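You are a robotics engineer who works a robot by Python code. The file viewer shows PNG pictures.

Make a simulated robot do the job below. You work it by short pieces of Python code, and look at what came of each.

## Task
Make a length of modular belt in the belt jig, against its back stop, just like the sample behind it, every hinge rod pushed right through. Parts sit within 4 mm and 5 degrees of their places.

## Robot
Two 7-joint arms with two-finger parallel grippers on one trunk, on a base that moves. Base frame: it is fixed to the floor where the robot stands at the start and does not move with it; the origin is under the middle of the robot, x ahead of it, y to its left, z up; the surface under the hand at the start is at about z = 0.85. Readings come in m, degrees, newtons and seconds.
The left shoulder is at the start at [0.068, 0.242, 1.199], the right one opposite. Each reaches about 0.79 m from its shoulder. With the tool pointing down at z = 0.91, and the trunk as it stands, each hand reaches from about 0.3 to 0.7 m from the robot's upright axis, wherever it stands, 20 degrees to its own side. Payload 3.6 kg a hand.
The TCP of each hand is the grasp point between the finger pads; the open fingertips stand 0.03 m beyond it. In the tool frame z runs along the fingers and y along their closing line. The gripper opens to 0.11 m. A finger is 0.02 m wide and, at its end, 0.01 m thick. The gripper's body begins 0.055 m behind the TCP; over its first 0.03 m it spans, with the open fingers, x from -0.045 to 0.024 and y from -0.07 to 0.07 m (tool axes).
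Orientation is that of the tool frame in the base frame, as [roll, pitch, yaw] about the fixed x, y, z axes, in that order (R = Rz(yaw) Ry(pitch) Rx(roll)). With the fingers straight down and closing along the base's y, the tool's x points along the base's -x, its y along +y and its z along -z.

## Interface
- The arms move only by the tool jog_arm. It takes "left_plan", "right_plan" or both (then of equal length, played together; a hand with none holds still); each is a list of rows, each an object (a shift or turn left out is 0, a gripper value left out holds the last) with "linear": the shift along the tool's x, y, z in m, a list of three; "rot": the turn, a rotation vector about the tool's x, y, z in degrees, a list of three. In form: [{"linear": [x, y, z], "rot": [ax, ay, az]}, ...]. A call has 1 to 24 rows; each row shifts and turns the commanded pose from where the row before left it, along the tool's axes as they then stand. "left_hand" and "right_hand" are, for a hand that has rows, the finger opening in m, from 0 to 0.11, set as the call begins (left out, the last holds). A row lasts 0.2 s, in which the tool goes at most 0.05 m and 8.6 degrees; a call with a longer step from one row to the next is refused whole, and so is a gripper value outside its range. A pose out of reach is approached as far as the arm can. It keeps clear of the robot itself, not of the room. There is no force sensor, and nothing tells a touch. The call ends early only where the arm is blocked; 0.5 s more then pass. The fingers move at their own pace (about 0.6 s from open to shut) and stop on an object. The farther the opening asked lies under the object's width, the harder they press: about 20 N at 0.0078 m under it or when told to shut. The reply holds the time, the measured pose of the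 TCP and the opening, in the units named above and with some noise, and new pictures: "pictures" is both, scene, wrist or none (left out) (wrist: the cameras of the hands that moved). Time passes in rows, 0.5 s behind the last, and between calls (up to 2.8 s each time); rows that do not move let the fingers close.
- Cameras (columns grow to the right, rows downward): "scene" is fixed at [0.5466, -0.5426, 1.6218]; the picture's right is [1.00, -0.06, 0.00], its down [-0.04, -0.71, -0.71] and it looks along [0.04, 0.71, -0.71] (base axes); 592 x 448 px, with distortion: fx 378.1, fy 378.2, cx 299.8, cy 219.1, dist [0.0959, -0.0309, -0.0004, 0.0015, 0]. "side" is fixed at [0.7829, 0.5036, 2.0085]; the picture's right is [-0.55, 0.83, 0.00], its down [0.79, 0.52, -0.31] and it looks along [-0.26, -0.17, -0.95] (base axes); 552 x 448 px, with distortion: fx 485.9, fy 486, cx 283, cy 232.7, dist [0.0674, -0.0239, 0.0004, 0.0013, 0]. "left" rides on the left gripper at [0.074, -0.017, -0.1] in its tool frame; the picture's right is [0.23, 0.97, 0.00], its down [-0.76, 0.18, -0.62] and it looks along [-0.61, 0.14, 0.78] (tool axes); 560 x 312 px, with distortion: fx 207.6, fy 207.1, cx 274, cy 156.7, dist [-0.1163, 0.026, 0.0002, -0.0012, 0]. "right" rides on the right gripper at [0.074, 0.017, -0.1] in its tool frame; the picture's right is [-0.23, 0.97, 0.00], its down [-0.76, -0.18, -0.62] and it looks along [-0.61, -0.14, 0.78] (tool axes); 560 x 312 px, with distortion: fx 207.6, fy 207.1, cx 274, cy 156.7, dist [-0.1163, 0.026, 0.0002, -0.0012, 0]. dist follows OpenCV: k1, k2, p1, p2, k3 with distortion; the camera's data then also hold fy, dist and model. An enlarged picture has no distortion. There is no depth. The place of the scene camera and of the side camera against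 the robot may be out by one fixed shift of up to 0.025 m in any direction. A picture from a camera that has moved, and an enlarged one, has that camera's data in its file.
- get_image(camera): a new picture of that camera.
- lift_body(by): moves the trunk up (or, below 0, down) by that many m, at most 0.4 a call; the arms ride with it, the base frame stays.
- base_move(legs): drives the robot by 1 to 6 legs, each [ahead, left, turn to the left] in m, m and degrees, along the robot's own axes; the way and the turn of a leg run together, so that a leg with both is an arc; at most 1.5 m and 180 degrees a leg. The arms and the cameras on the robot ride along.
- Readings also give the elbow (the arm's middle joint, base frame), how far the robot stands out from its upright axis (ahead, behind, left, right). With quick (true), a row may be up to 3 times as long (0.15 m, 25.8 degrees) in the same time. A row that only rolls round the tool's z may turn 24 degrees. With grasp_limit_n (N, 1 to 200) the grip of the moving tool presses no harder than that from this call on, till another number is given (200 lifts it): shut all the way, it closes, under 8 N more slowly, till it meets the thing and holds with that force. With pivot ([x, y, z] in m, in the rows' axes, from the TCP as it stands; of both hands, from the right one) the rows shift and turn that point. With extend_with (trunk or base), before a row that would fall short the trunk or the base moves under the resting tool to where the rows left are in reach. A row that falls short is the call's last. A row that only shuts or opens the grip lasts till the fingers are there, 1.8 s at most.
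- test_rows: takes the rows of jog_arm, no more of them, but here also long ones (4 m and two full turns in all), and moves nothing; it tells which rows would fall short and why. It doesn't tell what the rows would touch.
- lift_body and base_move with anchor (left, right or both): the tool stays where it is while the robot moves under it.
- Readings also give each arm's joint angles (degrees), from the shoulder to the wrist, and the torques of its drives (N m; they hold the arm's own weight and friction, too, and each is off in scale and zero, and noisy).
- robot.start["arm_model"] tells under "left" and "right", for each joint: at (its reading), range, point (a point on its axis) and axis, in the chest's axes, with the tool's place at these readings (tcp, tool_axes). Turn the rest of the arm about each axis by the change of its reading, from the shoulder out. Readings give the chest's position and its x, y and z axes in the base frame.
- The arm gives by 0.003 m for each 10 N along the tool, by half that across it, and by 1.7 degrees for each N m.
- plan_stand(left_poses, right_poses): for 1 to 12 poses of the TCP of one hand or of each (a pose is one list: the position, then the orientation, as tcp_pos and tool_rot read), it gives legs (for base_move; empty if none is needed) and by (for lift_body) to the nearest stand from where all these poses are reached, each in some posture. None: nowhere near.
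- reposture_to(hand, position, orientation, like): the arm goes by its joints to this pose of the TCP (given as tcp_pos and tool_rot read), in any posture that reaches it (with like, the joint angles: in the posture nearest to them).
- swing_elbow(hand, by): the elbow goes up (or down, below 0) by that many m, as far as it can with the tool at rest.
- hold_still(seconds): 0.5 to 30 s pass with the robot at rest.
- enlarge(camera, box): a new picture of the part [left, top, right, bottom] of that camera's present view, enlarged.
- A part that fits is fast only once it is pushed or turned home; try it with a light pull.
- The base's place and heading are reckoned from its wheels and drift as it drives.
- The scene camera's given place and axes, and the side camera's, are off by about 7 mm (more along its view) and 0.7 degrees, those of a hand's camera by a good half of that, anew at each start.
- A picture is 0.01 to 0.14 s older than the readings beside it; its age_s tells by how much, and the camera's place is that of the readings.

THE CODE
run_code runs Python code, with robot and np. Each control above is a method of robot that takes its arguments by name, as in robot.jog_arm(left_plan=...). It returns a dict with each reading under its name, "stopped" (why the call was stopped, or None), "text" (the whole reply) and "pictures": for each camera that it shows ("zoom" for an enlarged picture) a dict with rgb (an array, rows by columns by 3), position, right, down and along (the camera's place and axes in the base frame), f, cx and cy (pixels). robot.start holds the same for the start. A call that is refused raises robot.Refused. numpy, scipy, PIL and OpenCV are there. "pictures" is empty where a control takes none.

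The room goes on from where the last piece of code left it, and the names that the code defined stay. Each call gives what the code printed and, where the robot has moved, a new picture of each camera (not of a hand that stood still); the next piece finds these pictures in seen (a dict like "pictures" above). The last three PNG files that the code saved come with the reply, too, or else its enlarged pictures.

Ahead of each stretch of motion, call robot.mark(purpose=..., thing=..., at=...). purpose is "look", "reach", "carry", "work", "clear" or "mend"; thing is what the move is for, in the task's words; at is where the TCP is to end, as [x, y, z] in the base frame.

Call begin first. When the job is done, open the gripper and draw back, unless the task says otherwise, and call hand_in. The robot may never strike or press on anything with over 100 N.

Request:
begin()

```text
The code runs in /workdir/runs/start0.
time: 0.0
left_tcp_pos: [0.3359, 0.4248, 1.2124]
left_tool_rot: [-180.0, 0.1, -179.9]
left_width: 0.1098
left_joint angles: [20.7, 129.4, -1.5, 112.4, 163.9, -105.6, 49.7]
left_joint torques: [5.06, 9.03, 4.25, -4.02, 0.1, -0.17, 0.05]
left_elbow: [0.0529, 0.483, 1.3994]
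right_tcp_pos: [0.3419, 0.0615, 1.2014]
right_tool_rot: [-179.9, -0.1, -179.8]
right_width: 0.11
right_joint angles: [128.3, 2.4, -85.2, 94.0, -96.8, 114.3, -124.0]
right_joint torques: [18.44, 2.56, 7.45, -4.34, 0.16, -0.14, 0.01]
right_elbow: [0.3339, -0.2257, 1.3601]
trunk travel left (down, up): [-0.315, 0.448]
robot x, y, heading: [0.0034, 0.001, 0.1]
stands out: [0.416, 0.27, 0.558, 0.3]
chest position: [0.0484, 0.0008, 1.201]
chest axes: [[0.9909, 0.0, -0.1348], [0.0, 1.0, -0.0002], [0.1348, 0.0002, 0.9909]]
at 0 s; pictures: scene, right, left, side
```

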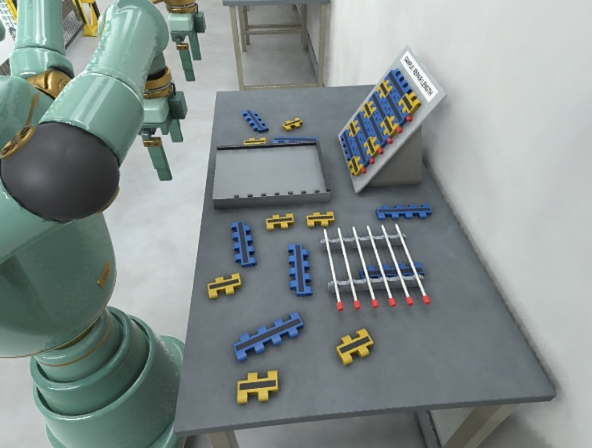

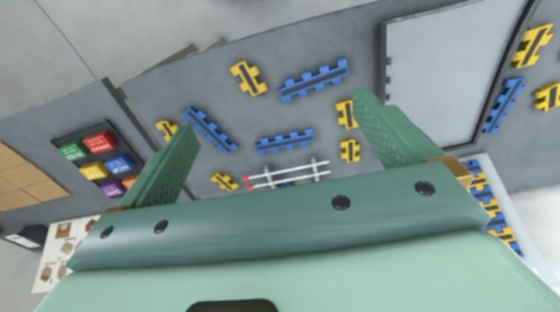

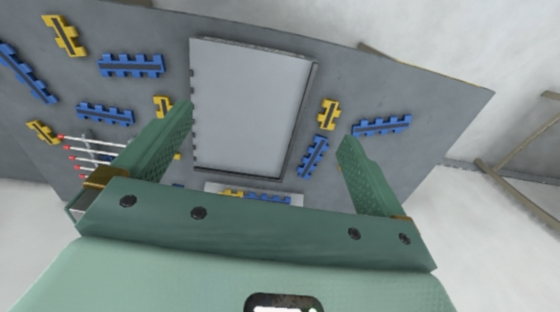

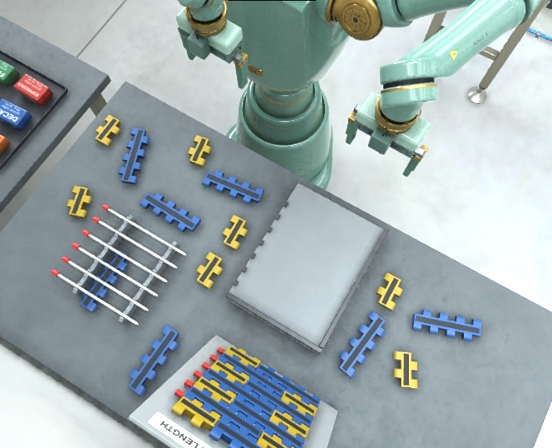

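```python
print(robot.start.keys())
print(robot.start['arm_model'])
import os
print(os.getcwd(), os.listdir('.'))
from PIL import Image
def save(p,name):
    Image.fromarray(np.asarray(p['rgb']).astype(np.uint8)).save(name)
def camdata(p):
    return {k:v for k,v in p.items() if k!='rgb'}
r=robot.enlarge(camera='scene',box=[330,40,450,200]); z1=r['pictures']['zoom']; save(z1,'z1.png'); print(camdata(z1), z1['rgb'].shape)
r=robot.enlarge(camera='side',box=[140,320,340,448]); z2=r['pictures']['zoom']; save(z2,'z2.png'); print(camdata(z2), z2['rgb'].shape)
r=robot.enlarge(camera='scene',box=[205,100,345,220]); z3=r['pictures']['zoom']; save(z3,'z3.png'); print(camdata(z3))
print(r['text'])
```

```text
dict_keys(['stopped', 'text', 'time', 'left_tcp_pos', 'left_tool_rot', 'left_width', 'left_joint angles', 'left_joint torques', 'left_elbow', 'right_tcp_pos', 'right_tool_rot', 'right_width', 'right_joint angles', 'right_joint torques', 'right_elbow', 'trunk travel left (down, up)', 'robot x, y, heading', 'stands out', 'chest position', 'chest axes', 'pictures', 'arm_model'])
{'left': {'at': [20.67, 129.4, -1.54, 112.44, 163.86, -105.56, 49.67], 'range': [[-66.0, 170.0], [-23.0, 147.0], [-147.0, 147.0], [2.0, 144.0], [-164.0, 164.0], [-164.0, 164.0], [-172.0, 172.0]], 'point': [[0.0195, 0.1734, 0.0002], [0.0195, 0.2415, 0.0003], [-0.0015, 0.3138, 0.0558], [-0.023, 0.483, 0.1953], [0.0696, 0.4783, 0.2226], [0.2569, 0.4236, 0.2386], [0.2644, 0.4236, 0.1841]], 'axis': [[0.0, -1.0, -0.0002], [0.9355, 0.0, 0.3534], [0.2243, -0.7727, -0.5939], [0.2479, 0.6346, -0.732], [-0.9567, 0.2793, -0.0819], [-0.7214, -0.5616, 0.4052], [-0.1362, -0.0009, 0.9907]], 'slides': [False, False, False, False, False, False, False], 'tcp': [0.2828, 0.4238, 0.0504], 'tool_axes': [[-0.9907, -0.0011, -0.1362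], [-0.0012, 1.0, 0.0007], [0.1362, 0.0009, -0.9907]]}, 'right': {'at': [128.27, 2.44, -85.17, 94.0, -96.75, 114.28, -123.95], 'range': [[-66.0, 170.0], [-23.0, 147.0], [-147.0, 147.0], [2.0, 144.0], [-164.0, 164.0], [-164.0, 164.0], [-172.0, 172.0]], 'point': [[0.0195, -0.1739, 0.0002], [0.0195, -0.242, 0.0002], [0.0929, -0.246, 0.0581], [0.2636, -0.2263, 0.196], [0.2796, -0.1337, 0.2188], [0.2652, 0.0614, 0.2284], [0.2725, 0.0614, 0.1739]], 'axis': [[0.0, -1.0, -0.0002], [0.6197, 0.0002, -0.7848], [0.7841, -0.0428, 0.6192], [-0.6203, -0.0844, 0.7798], [-0.0735, 0.9961, 0.0493], [-0.6451, 0.4838, -0.5914], [0.1337, 0.0005, -0.991]], 'slides': [False, False, False, False, False, False, False], 'tcp': [0.2906, 0.0615, 0.0401], 'tool_axes': [[-0.991, -0.0001, -0.1337], [-0.0002, 1.0, 0.0005], [0.1337, 0.0005, -0.991]]}}
/workdir/runs/start0 ['now.json', '.link', '.new', '.mark', '.shown', 'printed.txt', 'pics']
{'position': array([ 0.5466, -0.5426,  1.6218]), 'right': array([ 0.9984, -0.057 ,  0.    ]), 'down': array([-0.0403, -0.7056, -0.7075]), 'along': array([ 0.0403,  0.7064, -0.7067]), 'f': 1086.7, 'cx': 41.1, 'cy': 504.2, 'age_s': 0.033} (450, 592, 3)
{'position': array([0.7829, 0.5036, 2.0085]), 'right': array([-0.5508,  0.8346,  0.    ]), 'down': array([ 0.7927,  0.5232, -0.3128]), 'along': array([-0.261 , -0.1723, -0.9498]), 'f': 1348.8, 'cx': 394.2, 'cy': -187.9, 'age_s': 0.024} (449, 552, 3)
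{'position': array([ 0.5466, -0.5426,  1.6218]), 'right': array([ 0.9984, -0.057 ,  0.    ]), 'down': array([-0.0403, -0.7056, -0.7075]), 'along': array([ 0.0403,  0.7064, -0.7067]), 'f': 1434.0, 'cx': 389.2, 'cy': 447.0, 'age_s': 0.033}
3.79 times; it has an f, cx and cy of its own
at 0 s; pictures: z1.png, z2.png, z3.png
```

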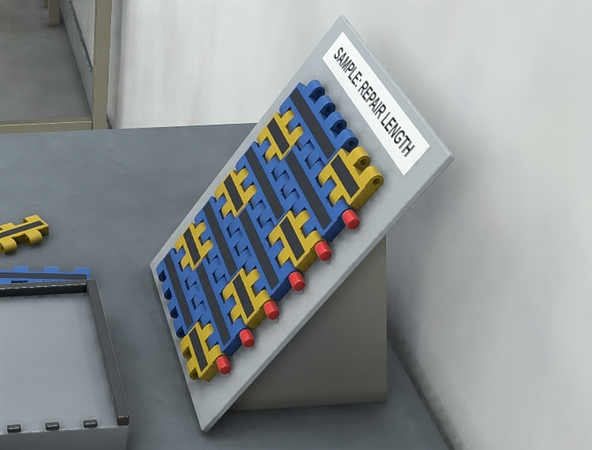

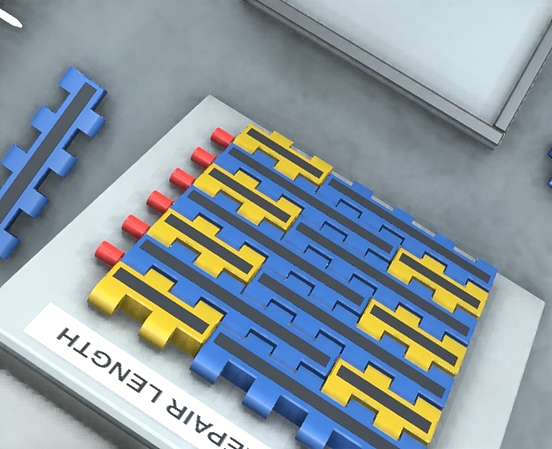

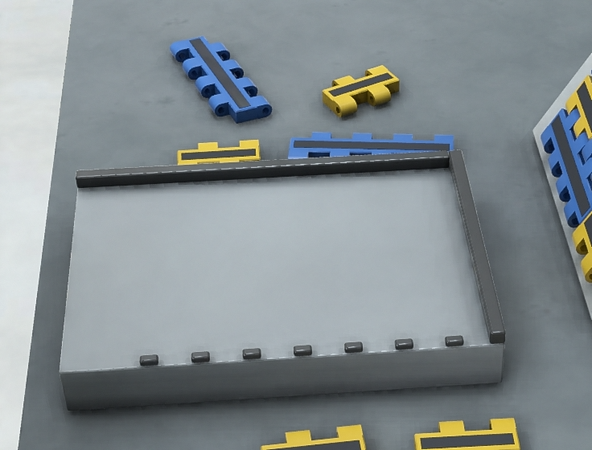

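```python
import pickle
Z={}
def zoom(cam,box,name):
    r=robot.enlarge(camera=cam,box=box); z=r['pictures']['zoom']; save(z,name+'.png'); Z[name]=z; return z
zoom('side',[165,335,260,415],'a1');zoom('side',[225,360,325,448],'a2');zoom('scene',[335,105,410,190],'a3')
```

```text
at 0 s; pictures: a1.png, a2.png, a3.png
```

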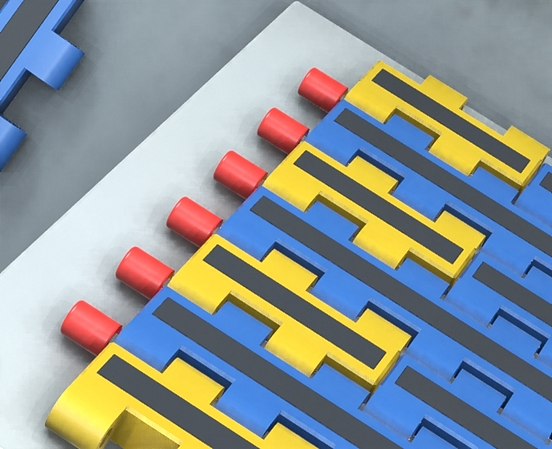

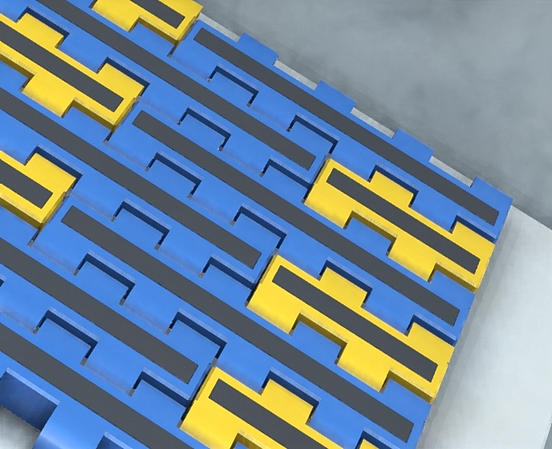

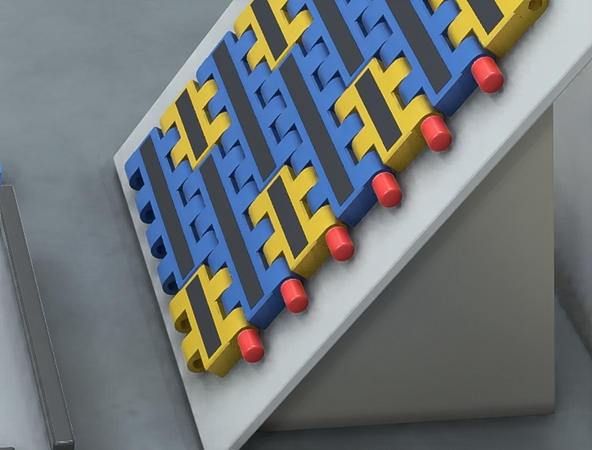

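```python
zoom('side',[335,260,495,400],'b1');zoom('side',[135,125,275,300],'b2');zoom('side',[45,190,195,335],'b3')
```

```text
at 0 s; pictures: b1.png, b2.png, b3.png
```

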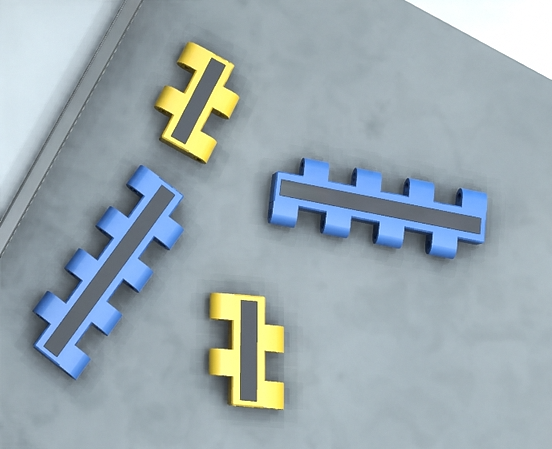

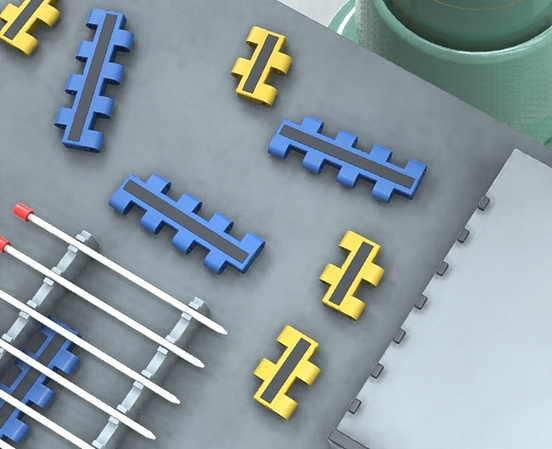

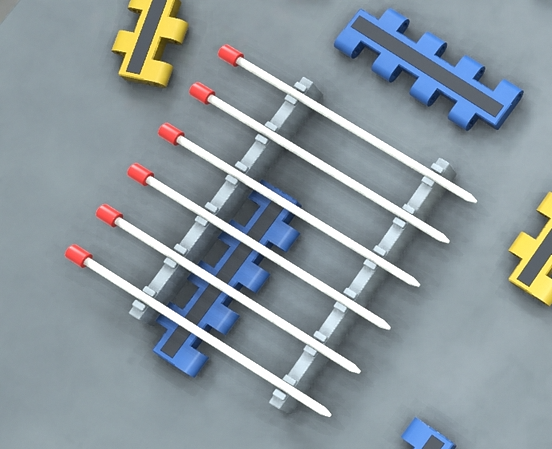

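```python
import cv2
from scipy.spatial.transform import Rotation as Rot
from scipy.optimize import least_squares
print({k:camdata(v) for k,v in robot.start['pictures'].items()})
zoom('side',[215,255,335,365],'c1');zoom('side',[255,175,395,290],'c2');zoom('scene',[270,160,340,215],'c3')
```

```text
{'scene': {'position': array([ 0.5466, -0.5426,  1.6218]), 'right': array([ 0.9984, -0.057 ,  0.    ]), 'down': array([-0.0403, -0.7056, -0.7075]), 'along': array([ 0.0403,  0.7064, -0.7067]), 'f': 378.1, 'cx': 299.8, 'cy': 219.1, 'fy': 378.2, 'dist': array([ 0.0959, -0.0309, -0.0004,  0.0015,  0.    ]), 'model': 'radial', 'age_s': 0.033}, 'right': {'position': array([0.268 , 0.0794, 1.3017]), 'right': array([2.268e-01, 9.740e-01, 2.000e-04]), 'down': array([ 0.7629, -0.1779,  0.6216]), 'along': array([ 0.6054, -0.1408, -0.7833]), 'f': 207.6, 'cx': 274.0, 'cy': 156.7, 'fy': 207.1, 'dist': array([-0.1163,  0.026 ,  0.0002, -0.0012,  0.    ]), 'model': 'radial', 'age_s': 0.037}, 'left': {'position': array([0.2645, 0.4064, 1.3126]), 'right': array([-0.228 ,  0.9736, -0.0013]), 'down': array([0.7603, 0.1789, 0.6246]), 'along': array([ 0.6083,  0.1415, -0.7809]), 'f': 207.6, 'cx': 274.0, 'cy': 156.7, 'fy': 207.1, 'dist': array([-0.1163,  0.026 ,  0.0002, -0.0012,  0.    ]), 'model': 'radial', 'age_s': 0.046}, 'side': {'position': array([0.7829, 0.5036, 2.0085]), 'right': array([-0.5508,  0.8346,  0.    ]), 'down': array([ 0.7927,  0.5232, -0.3128]), 'along': array([-0.261 , -0.1723, -0.9498]), 'f': 485.9, 'cx': 283.0, 'cy': 232.7, 'fy': 486.0, 'dist': array([ 0.0674, -0.0239,  0.0004,  0.0013,  0.    ]), 'model': 'radial', 'age_s': 0.024}}
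at 0 s; pictures: c1.png, c2.png, c3.png
```

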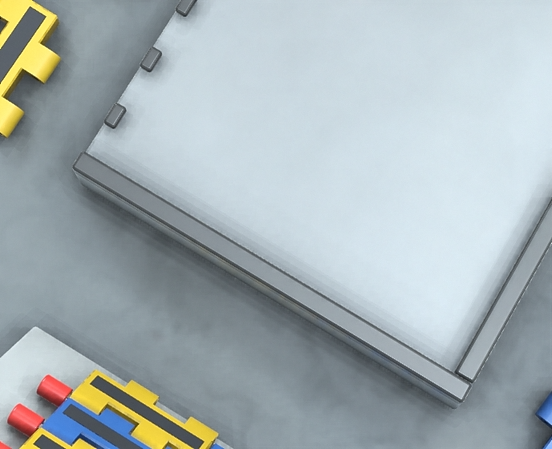

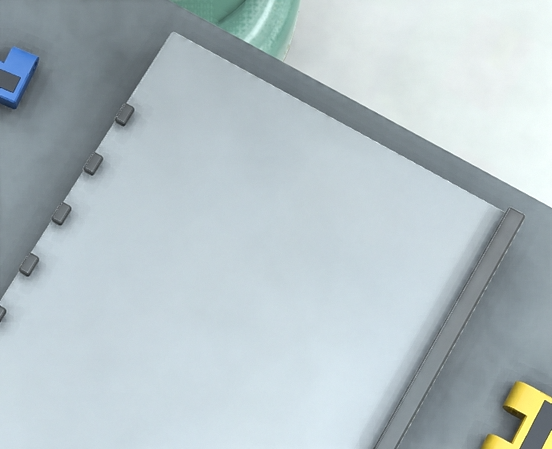

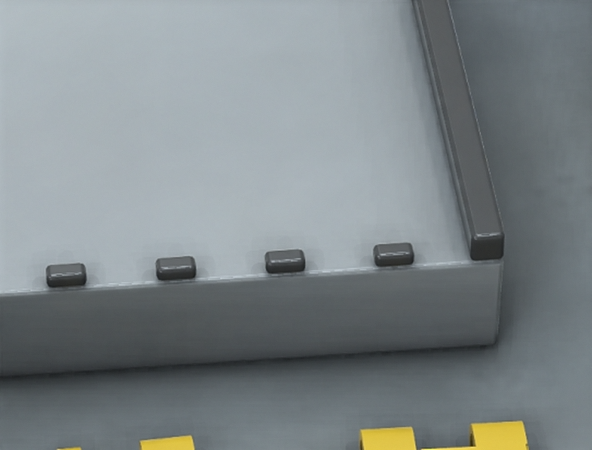

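```python
lib = r'''
import numpy as np, cv2
from PIL import Image
from scipy.spatial.transform import Rotation as Rot
def camR(p):
    R=np.array([p['right'],p['down'],p['along']],float)
    u,s,vt=np.linalg.svd(R); return u@vt     # world->cam
def proj(p,X):
    X=np.atleast_2d(np.asarray(X,float))
    Y=(X-np.asarray(p['position']))@camR(p).T
    x=Y[:,0]/Y[:,2]; y=Y[:,1]/Y[:,2]
    if 'dist' in p and p['dist'] is not None:
        k1,k2,p1,p2,k3=p['dist']; r2=x*x+y*y; g=1+k1*r2+k2*r2**2+k3*r2**3
        x,y=x*g+2*p1*x*y+p2*(r2+2*x*x), y*g+p1*(r2+2*y*y)+2*p2*x*y
    return np.c_[p['f']*x+p['cx'],p.get('fy',p['f'])*y+p['cy']]
def ray(p,uv):
    uv=np.atleast_2d(np.asarray(uv,float))
    xd=(uv[:,0]-p['cx'])/p['f']; yd=(uv[:,1]-p['cy'])/p.get('fy',p['f'])
    x,y=xd.copy(),yd.copy()
    if 'dist' in p and p['dist'] is not None:
        k1,k2,p1,p2,k3=p['dist']
        for _ in range(60):
            r2=x*x+y*y; g=1+k1*r2+k2*r2**2+k3*r2**3
            x=(xd-2*p1*x*y-p2*(r2+2*x*x))/g; y=(yd-p1*(r2+2*y*y)-2*p2*x*y)/g
    d=np.c_[x,y,np.ones_like(x)]@camR(p)
    return d/np.linalg.norm(d,axis=1,keepdims=True)
def onz(p,uv,z):
    d=ray(p,uv); o=np.asarray(p['position'])
    return o+d*((z-o[2])/d[:,2])[:,None]
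def tri(obs):
    A=np.zeros((3,3)); b=np.zeros(3)
    for p,uv in obs:
        d=ray(p,uv)[0]; M=np.eye(3)-np.outer(d,d); A+=M; b+=M@np.asarray(p['position'])
    X=np.linalg.solve(A,b)
    return X,[float(np.linalg.norm(np.cross(ray(p,uv)[0],X-np.asarray(p['position'])))) for p,uv in obs]
def save(p,name):
    a=p['rgb'] if isinstance(p,dict) else p
    Image.fromarray(np.asarray(a).astype(np.uint8)).save(name)
def ortho(p,x0,x1,y0,y1,z,res):
    # picture: columns = -y (right), rows = -x (down) : as the robot sees it from above
    xs=np.arange(x1,x0,-res); ys=np.arange(y1,y0,-res)
    YY,XX=np.meshgrid(ys,xs)
    uv=proj(p,np.c_[XX.ravel(),YY.ravel(),np.full(XX.size,z)]).astype(np.float32)
    return cv2.remap(np.asarray(p['rgb']).astype(np.uint8),uv[:,0].reshape(XX.shape),uv[:,1].reshape(XX.shape),cv2.INTER_LINEAR)
'''
open('lib.py','w').write(lib); exec(lib)
SZ={'scene':(592,448),'side':(552,448),'left':(560,312),'right':(560,312)}
def mosaic(cam,box,k=5.0,base=None):
    W,H=SZ[cam]
    if base is None: base=robot.get_image(camera=cam)['pictures'][cam]
    tw,th=W/k,H/k
    l,t,r_,b=box
    nx=max(1,int(np.ceil((r_-l-tw)/(tw*0.8)))+1); ny=max(1,int(np.ceil((b-t-th)/(th*0.8)))+1)
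    tiles=[]
    for y in np.linspace(t,max(t,b-th),ny):
        for x in np.linspace(l,max(l,r_-tw),nx):
            bb=[int(round(x)),int(round(y)),int(round(min(x+tw,W))),int(round(min(y+th,H)))]
            tiles.append(robot.enlarge(camera=cam,box=bb)['pictures']['zoom'])
    F=base['f']*k
    ext=[]
    for z in tiles:
        h,w=z['rgb'].shape[:2]
        ext.append([(0-z['cx'])/z['f'],(0-z['cy'])/z['f'],(w-1-z['cx'])/z['f'],(h-1-z['cy'])/z['f']])
    ext=np.array(ext); x0,y0=ext[:,0].min(),ext[:,1].min(); x1,y1=ext[:,2].max(),ext[:,3].max()
    cx,cy=-x0*F,-y0*F; Wm,Hm=int((x1-x0)*F)+1,int((y1-y0)*F)+1
    acc=np.zeros((Hm,Wm,3),np.float32); ws=np.zeros((Hm,Wm),np.float32)
    for z in tiles:
        h,w=z['rgb'].shape[:2]; s=F/z['f']
        M=np.array([[s,0,cx-s*z['cx']],[0,s,cy-s*z['cy']]])
        wt=np.minimum.outer(np.minimum(np.arange(h),np.arange(h)[::-1]),np.minimum(np.arange(w),np.arange(w)[::-1])).astype(np.float32)**2
        a=cv2.warpAffine(z['rgb'].astype(np.float32),M,(Wm,Hm),flags=cv2.INTER_LINEAR); w2=cv2.warpAffine(wt,M,(Wm,Hm),flags=cv2.INTER_LINEAR)
        acc+=a*w2[...,None]; ws+=w2
    img=np.clip(acc/np.maximum(ws,1e-6)[...,None],0,255).astype(np.uint8)
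    z=tiles[0]
    return dict(rgb=img,position=np.mean([z['position'] for z in tiles],0),right=np.mean([z['right'] for z in tiles],0),down=np.mean([z['down'] for z in tiles],0),along=np.mean([z['along'] for z in tiles],0),f=F,cx=cx,cy=cy,n=len(tiles),cam=cam)
import time
t0=time.time()
M0={}
M0['side']=mosaic('side',[40,100,500,448],5.0); print(time.time()-t0,M0['side']['n'],M0['side']['rgb'].shape)
save(M0['side'],'m_side.png')
M0['scene']=mosaic('scene',[195,40,460,415],5.0); print(time.time()-t0,M0['scene']['n'],M0['scene']['rgb'].shape)
save(M0['scene'],'m_scene.png')
print(robot.get_image(camera='scene')['text'])
```

```text
17.33776831626892 25 (1726, 2280, 3)
29.37701940536499 15 (1847, 1312, 3)
taken
at 0 s; pictures: m_scene.png
```

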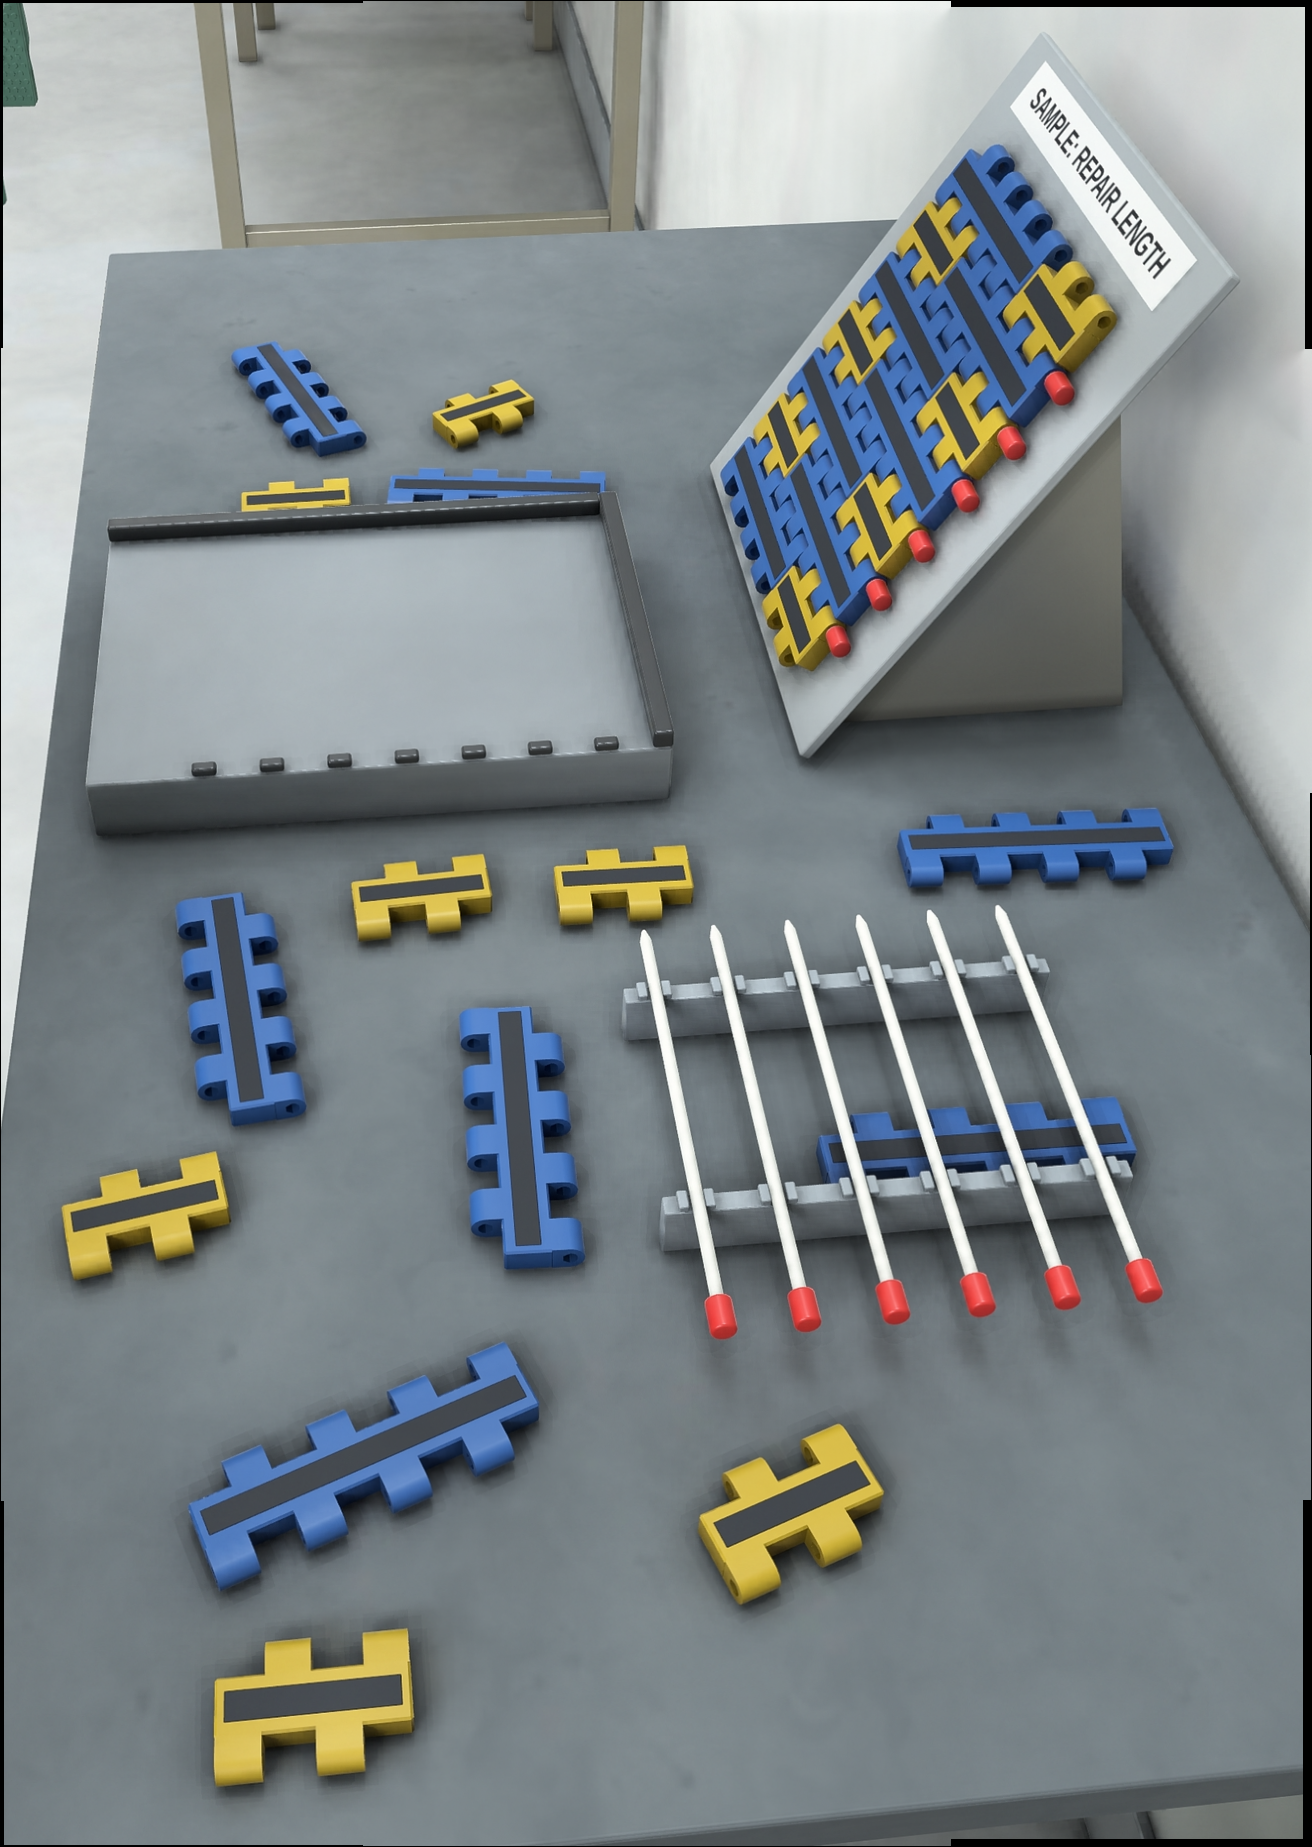

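```python
M0['left']=mosaic('left',[0,10,430,215],4.0); print(M0['left']['n'],M0['left']['rgb'].shape)
M0['right']=mosaic('right',[140,0,560,215],4.0); print(M0['right']['n'],M0['right']['rgb'].shape)
save(M0['left'],'m_left.png'); save(M0['right'],'m_right.png')
pickle.dump(M0,open('M0.pkl','wb'))
for k in M0: print(k,camdata(M0[k]))
```

```text
16 (952, 1980, 3)
16 (1008, 1944, 3)
side {'position': array([0.7829, 0.5036, 2.0085]), 'right': array([-0.5508,  0.8346,  0.    ]), 'down': array([ 0.7927,  0.5232, -0.3128]), 'along': array([-0.261 , -0.1723, -0.9498]), 'f': 2429.5, 'cx': np.float64(1204.649059927088), 'cy': np.float64(660.664904775616), 'n': 25, 'cam': 'side'}
scene {'position': array([ 0.5466, -0.5426,  1.6218]), 'right': array([ 0.9984, -0.057 ,  0.    ]), 'down': array([-0.0403, -0.7056, -0.7075]), 'along': array([ 0.0403,  0.7064, -0.7067]), 'f': 1890.5, 'cx': np.float64(520.734746828808), 'cy': np.float64(883.1692737135935), 'n': 15, 'cam': 'scene'}
left {'position': array([0.2645, 0.4064, 1.3126]), 'right': array([-0.228 ,  0.9736, -0.0013]), 'down': array([0.7603, 0.1789, 0.6246]), 'along': array([ 0.6083,  0.1415, -0.7809]), 'f': 830.4, 'cx': np.float64(1251.7565836298934), 'cy': np.float64(672.4375165125496), 'n': 16, 'cam': 'left'}
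right {'position': array([0.268 , 0.0794, 1.3017]), 'right': array([2.268e-01, 9.740e-01, 2.000e-04]), 'down': array([ 0.7629, -0.1779,  0.6216]), 'along': array([ 0.6054, -0.1408, -0.7833]), 'f': 830.4, 'cx': np.float64(624.3782456140351), 'cy': np.float64(725.1831454005934), 'n': 16, 'cam': 'right'}
at 0 s; pictures: m_left.png, m_right.png
```

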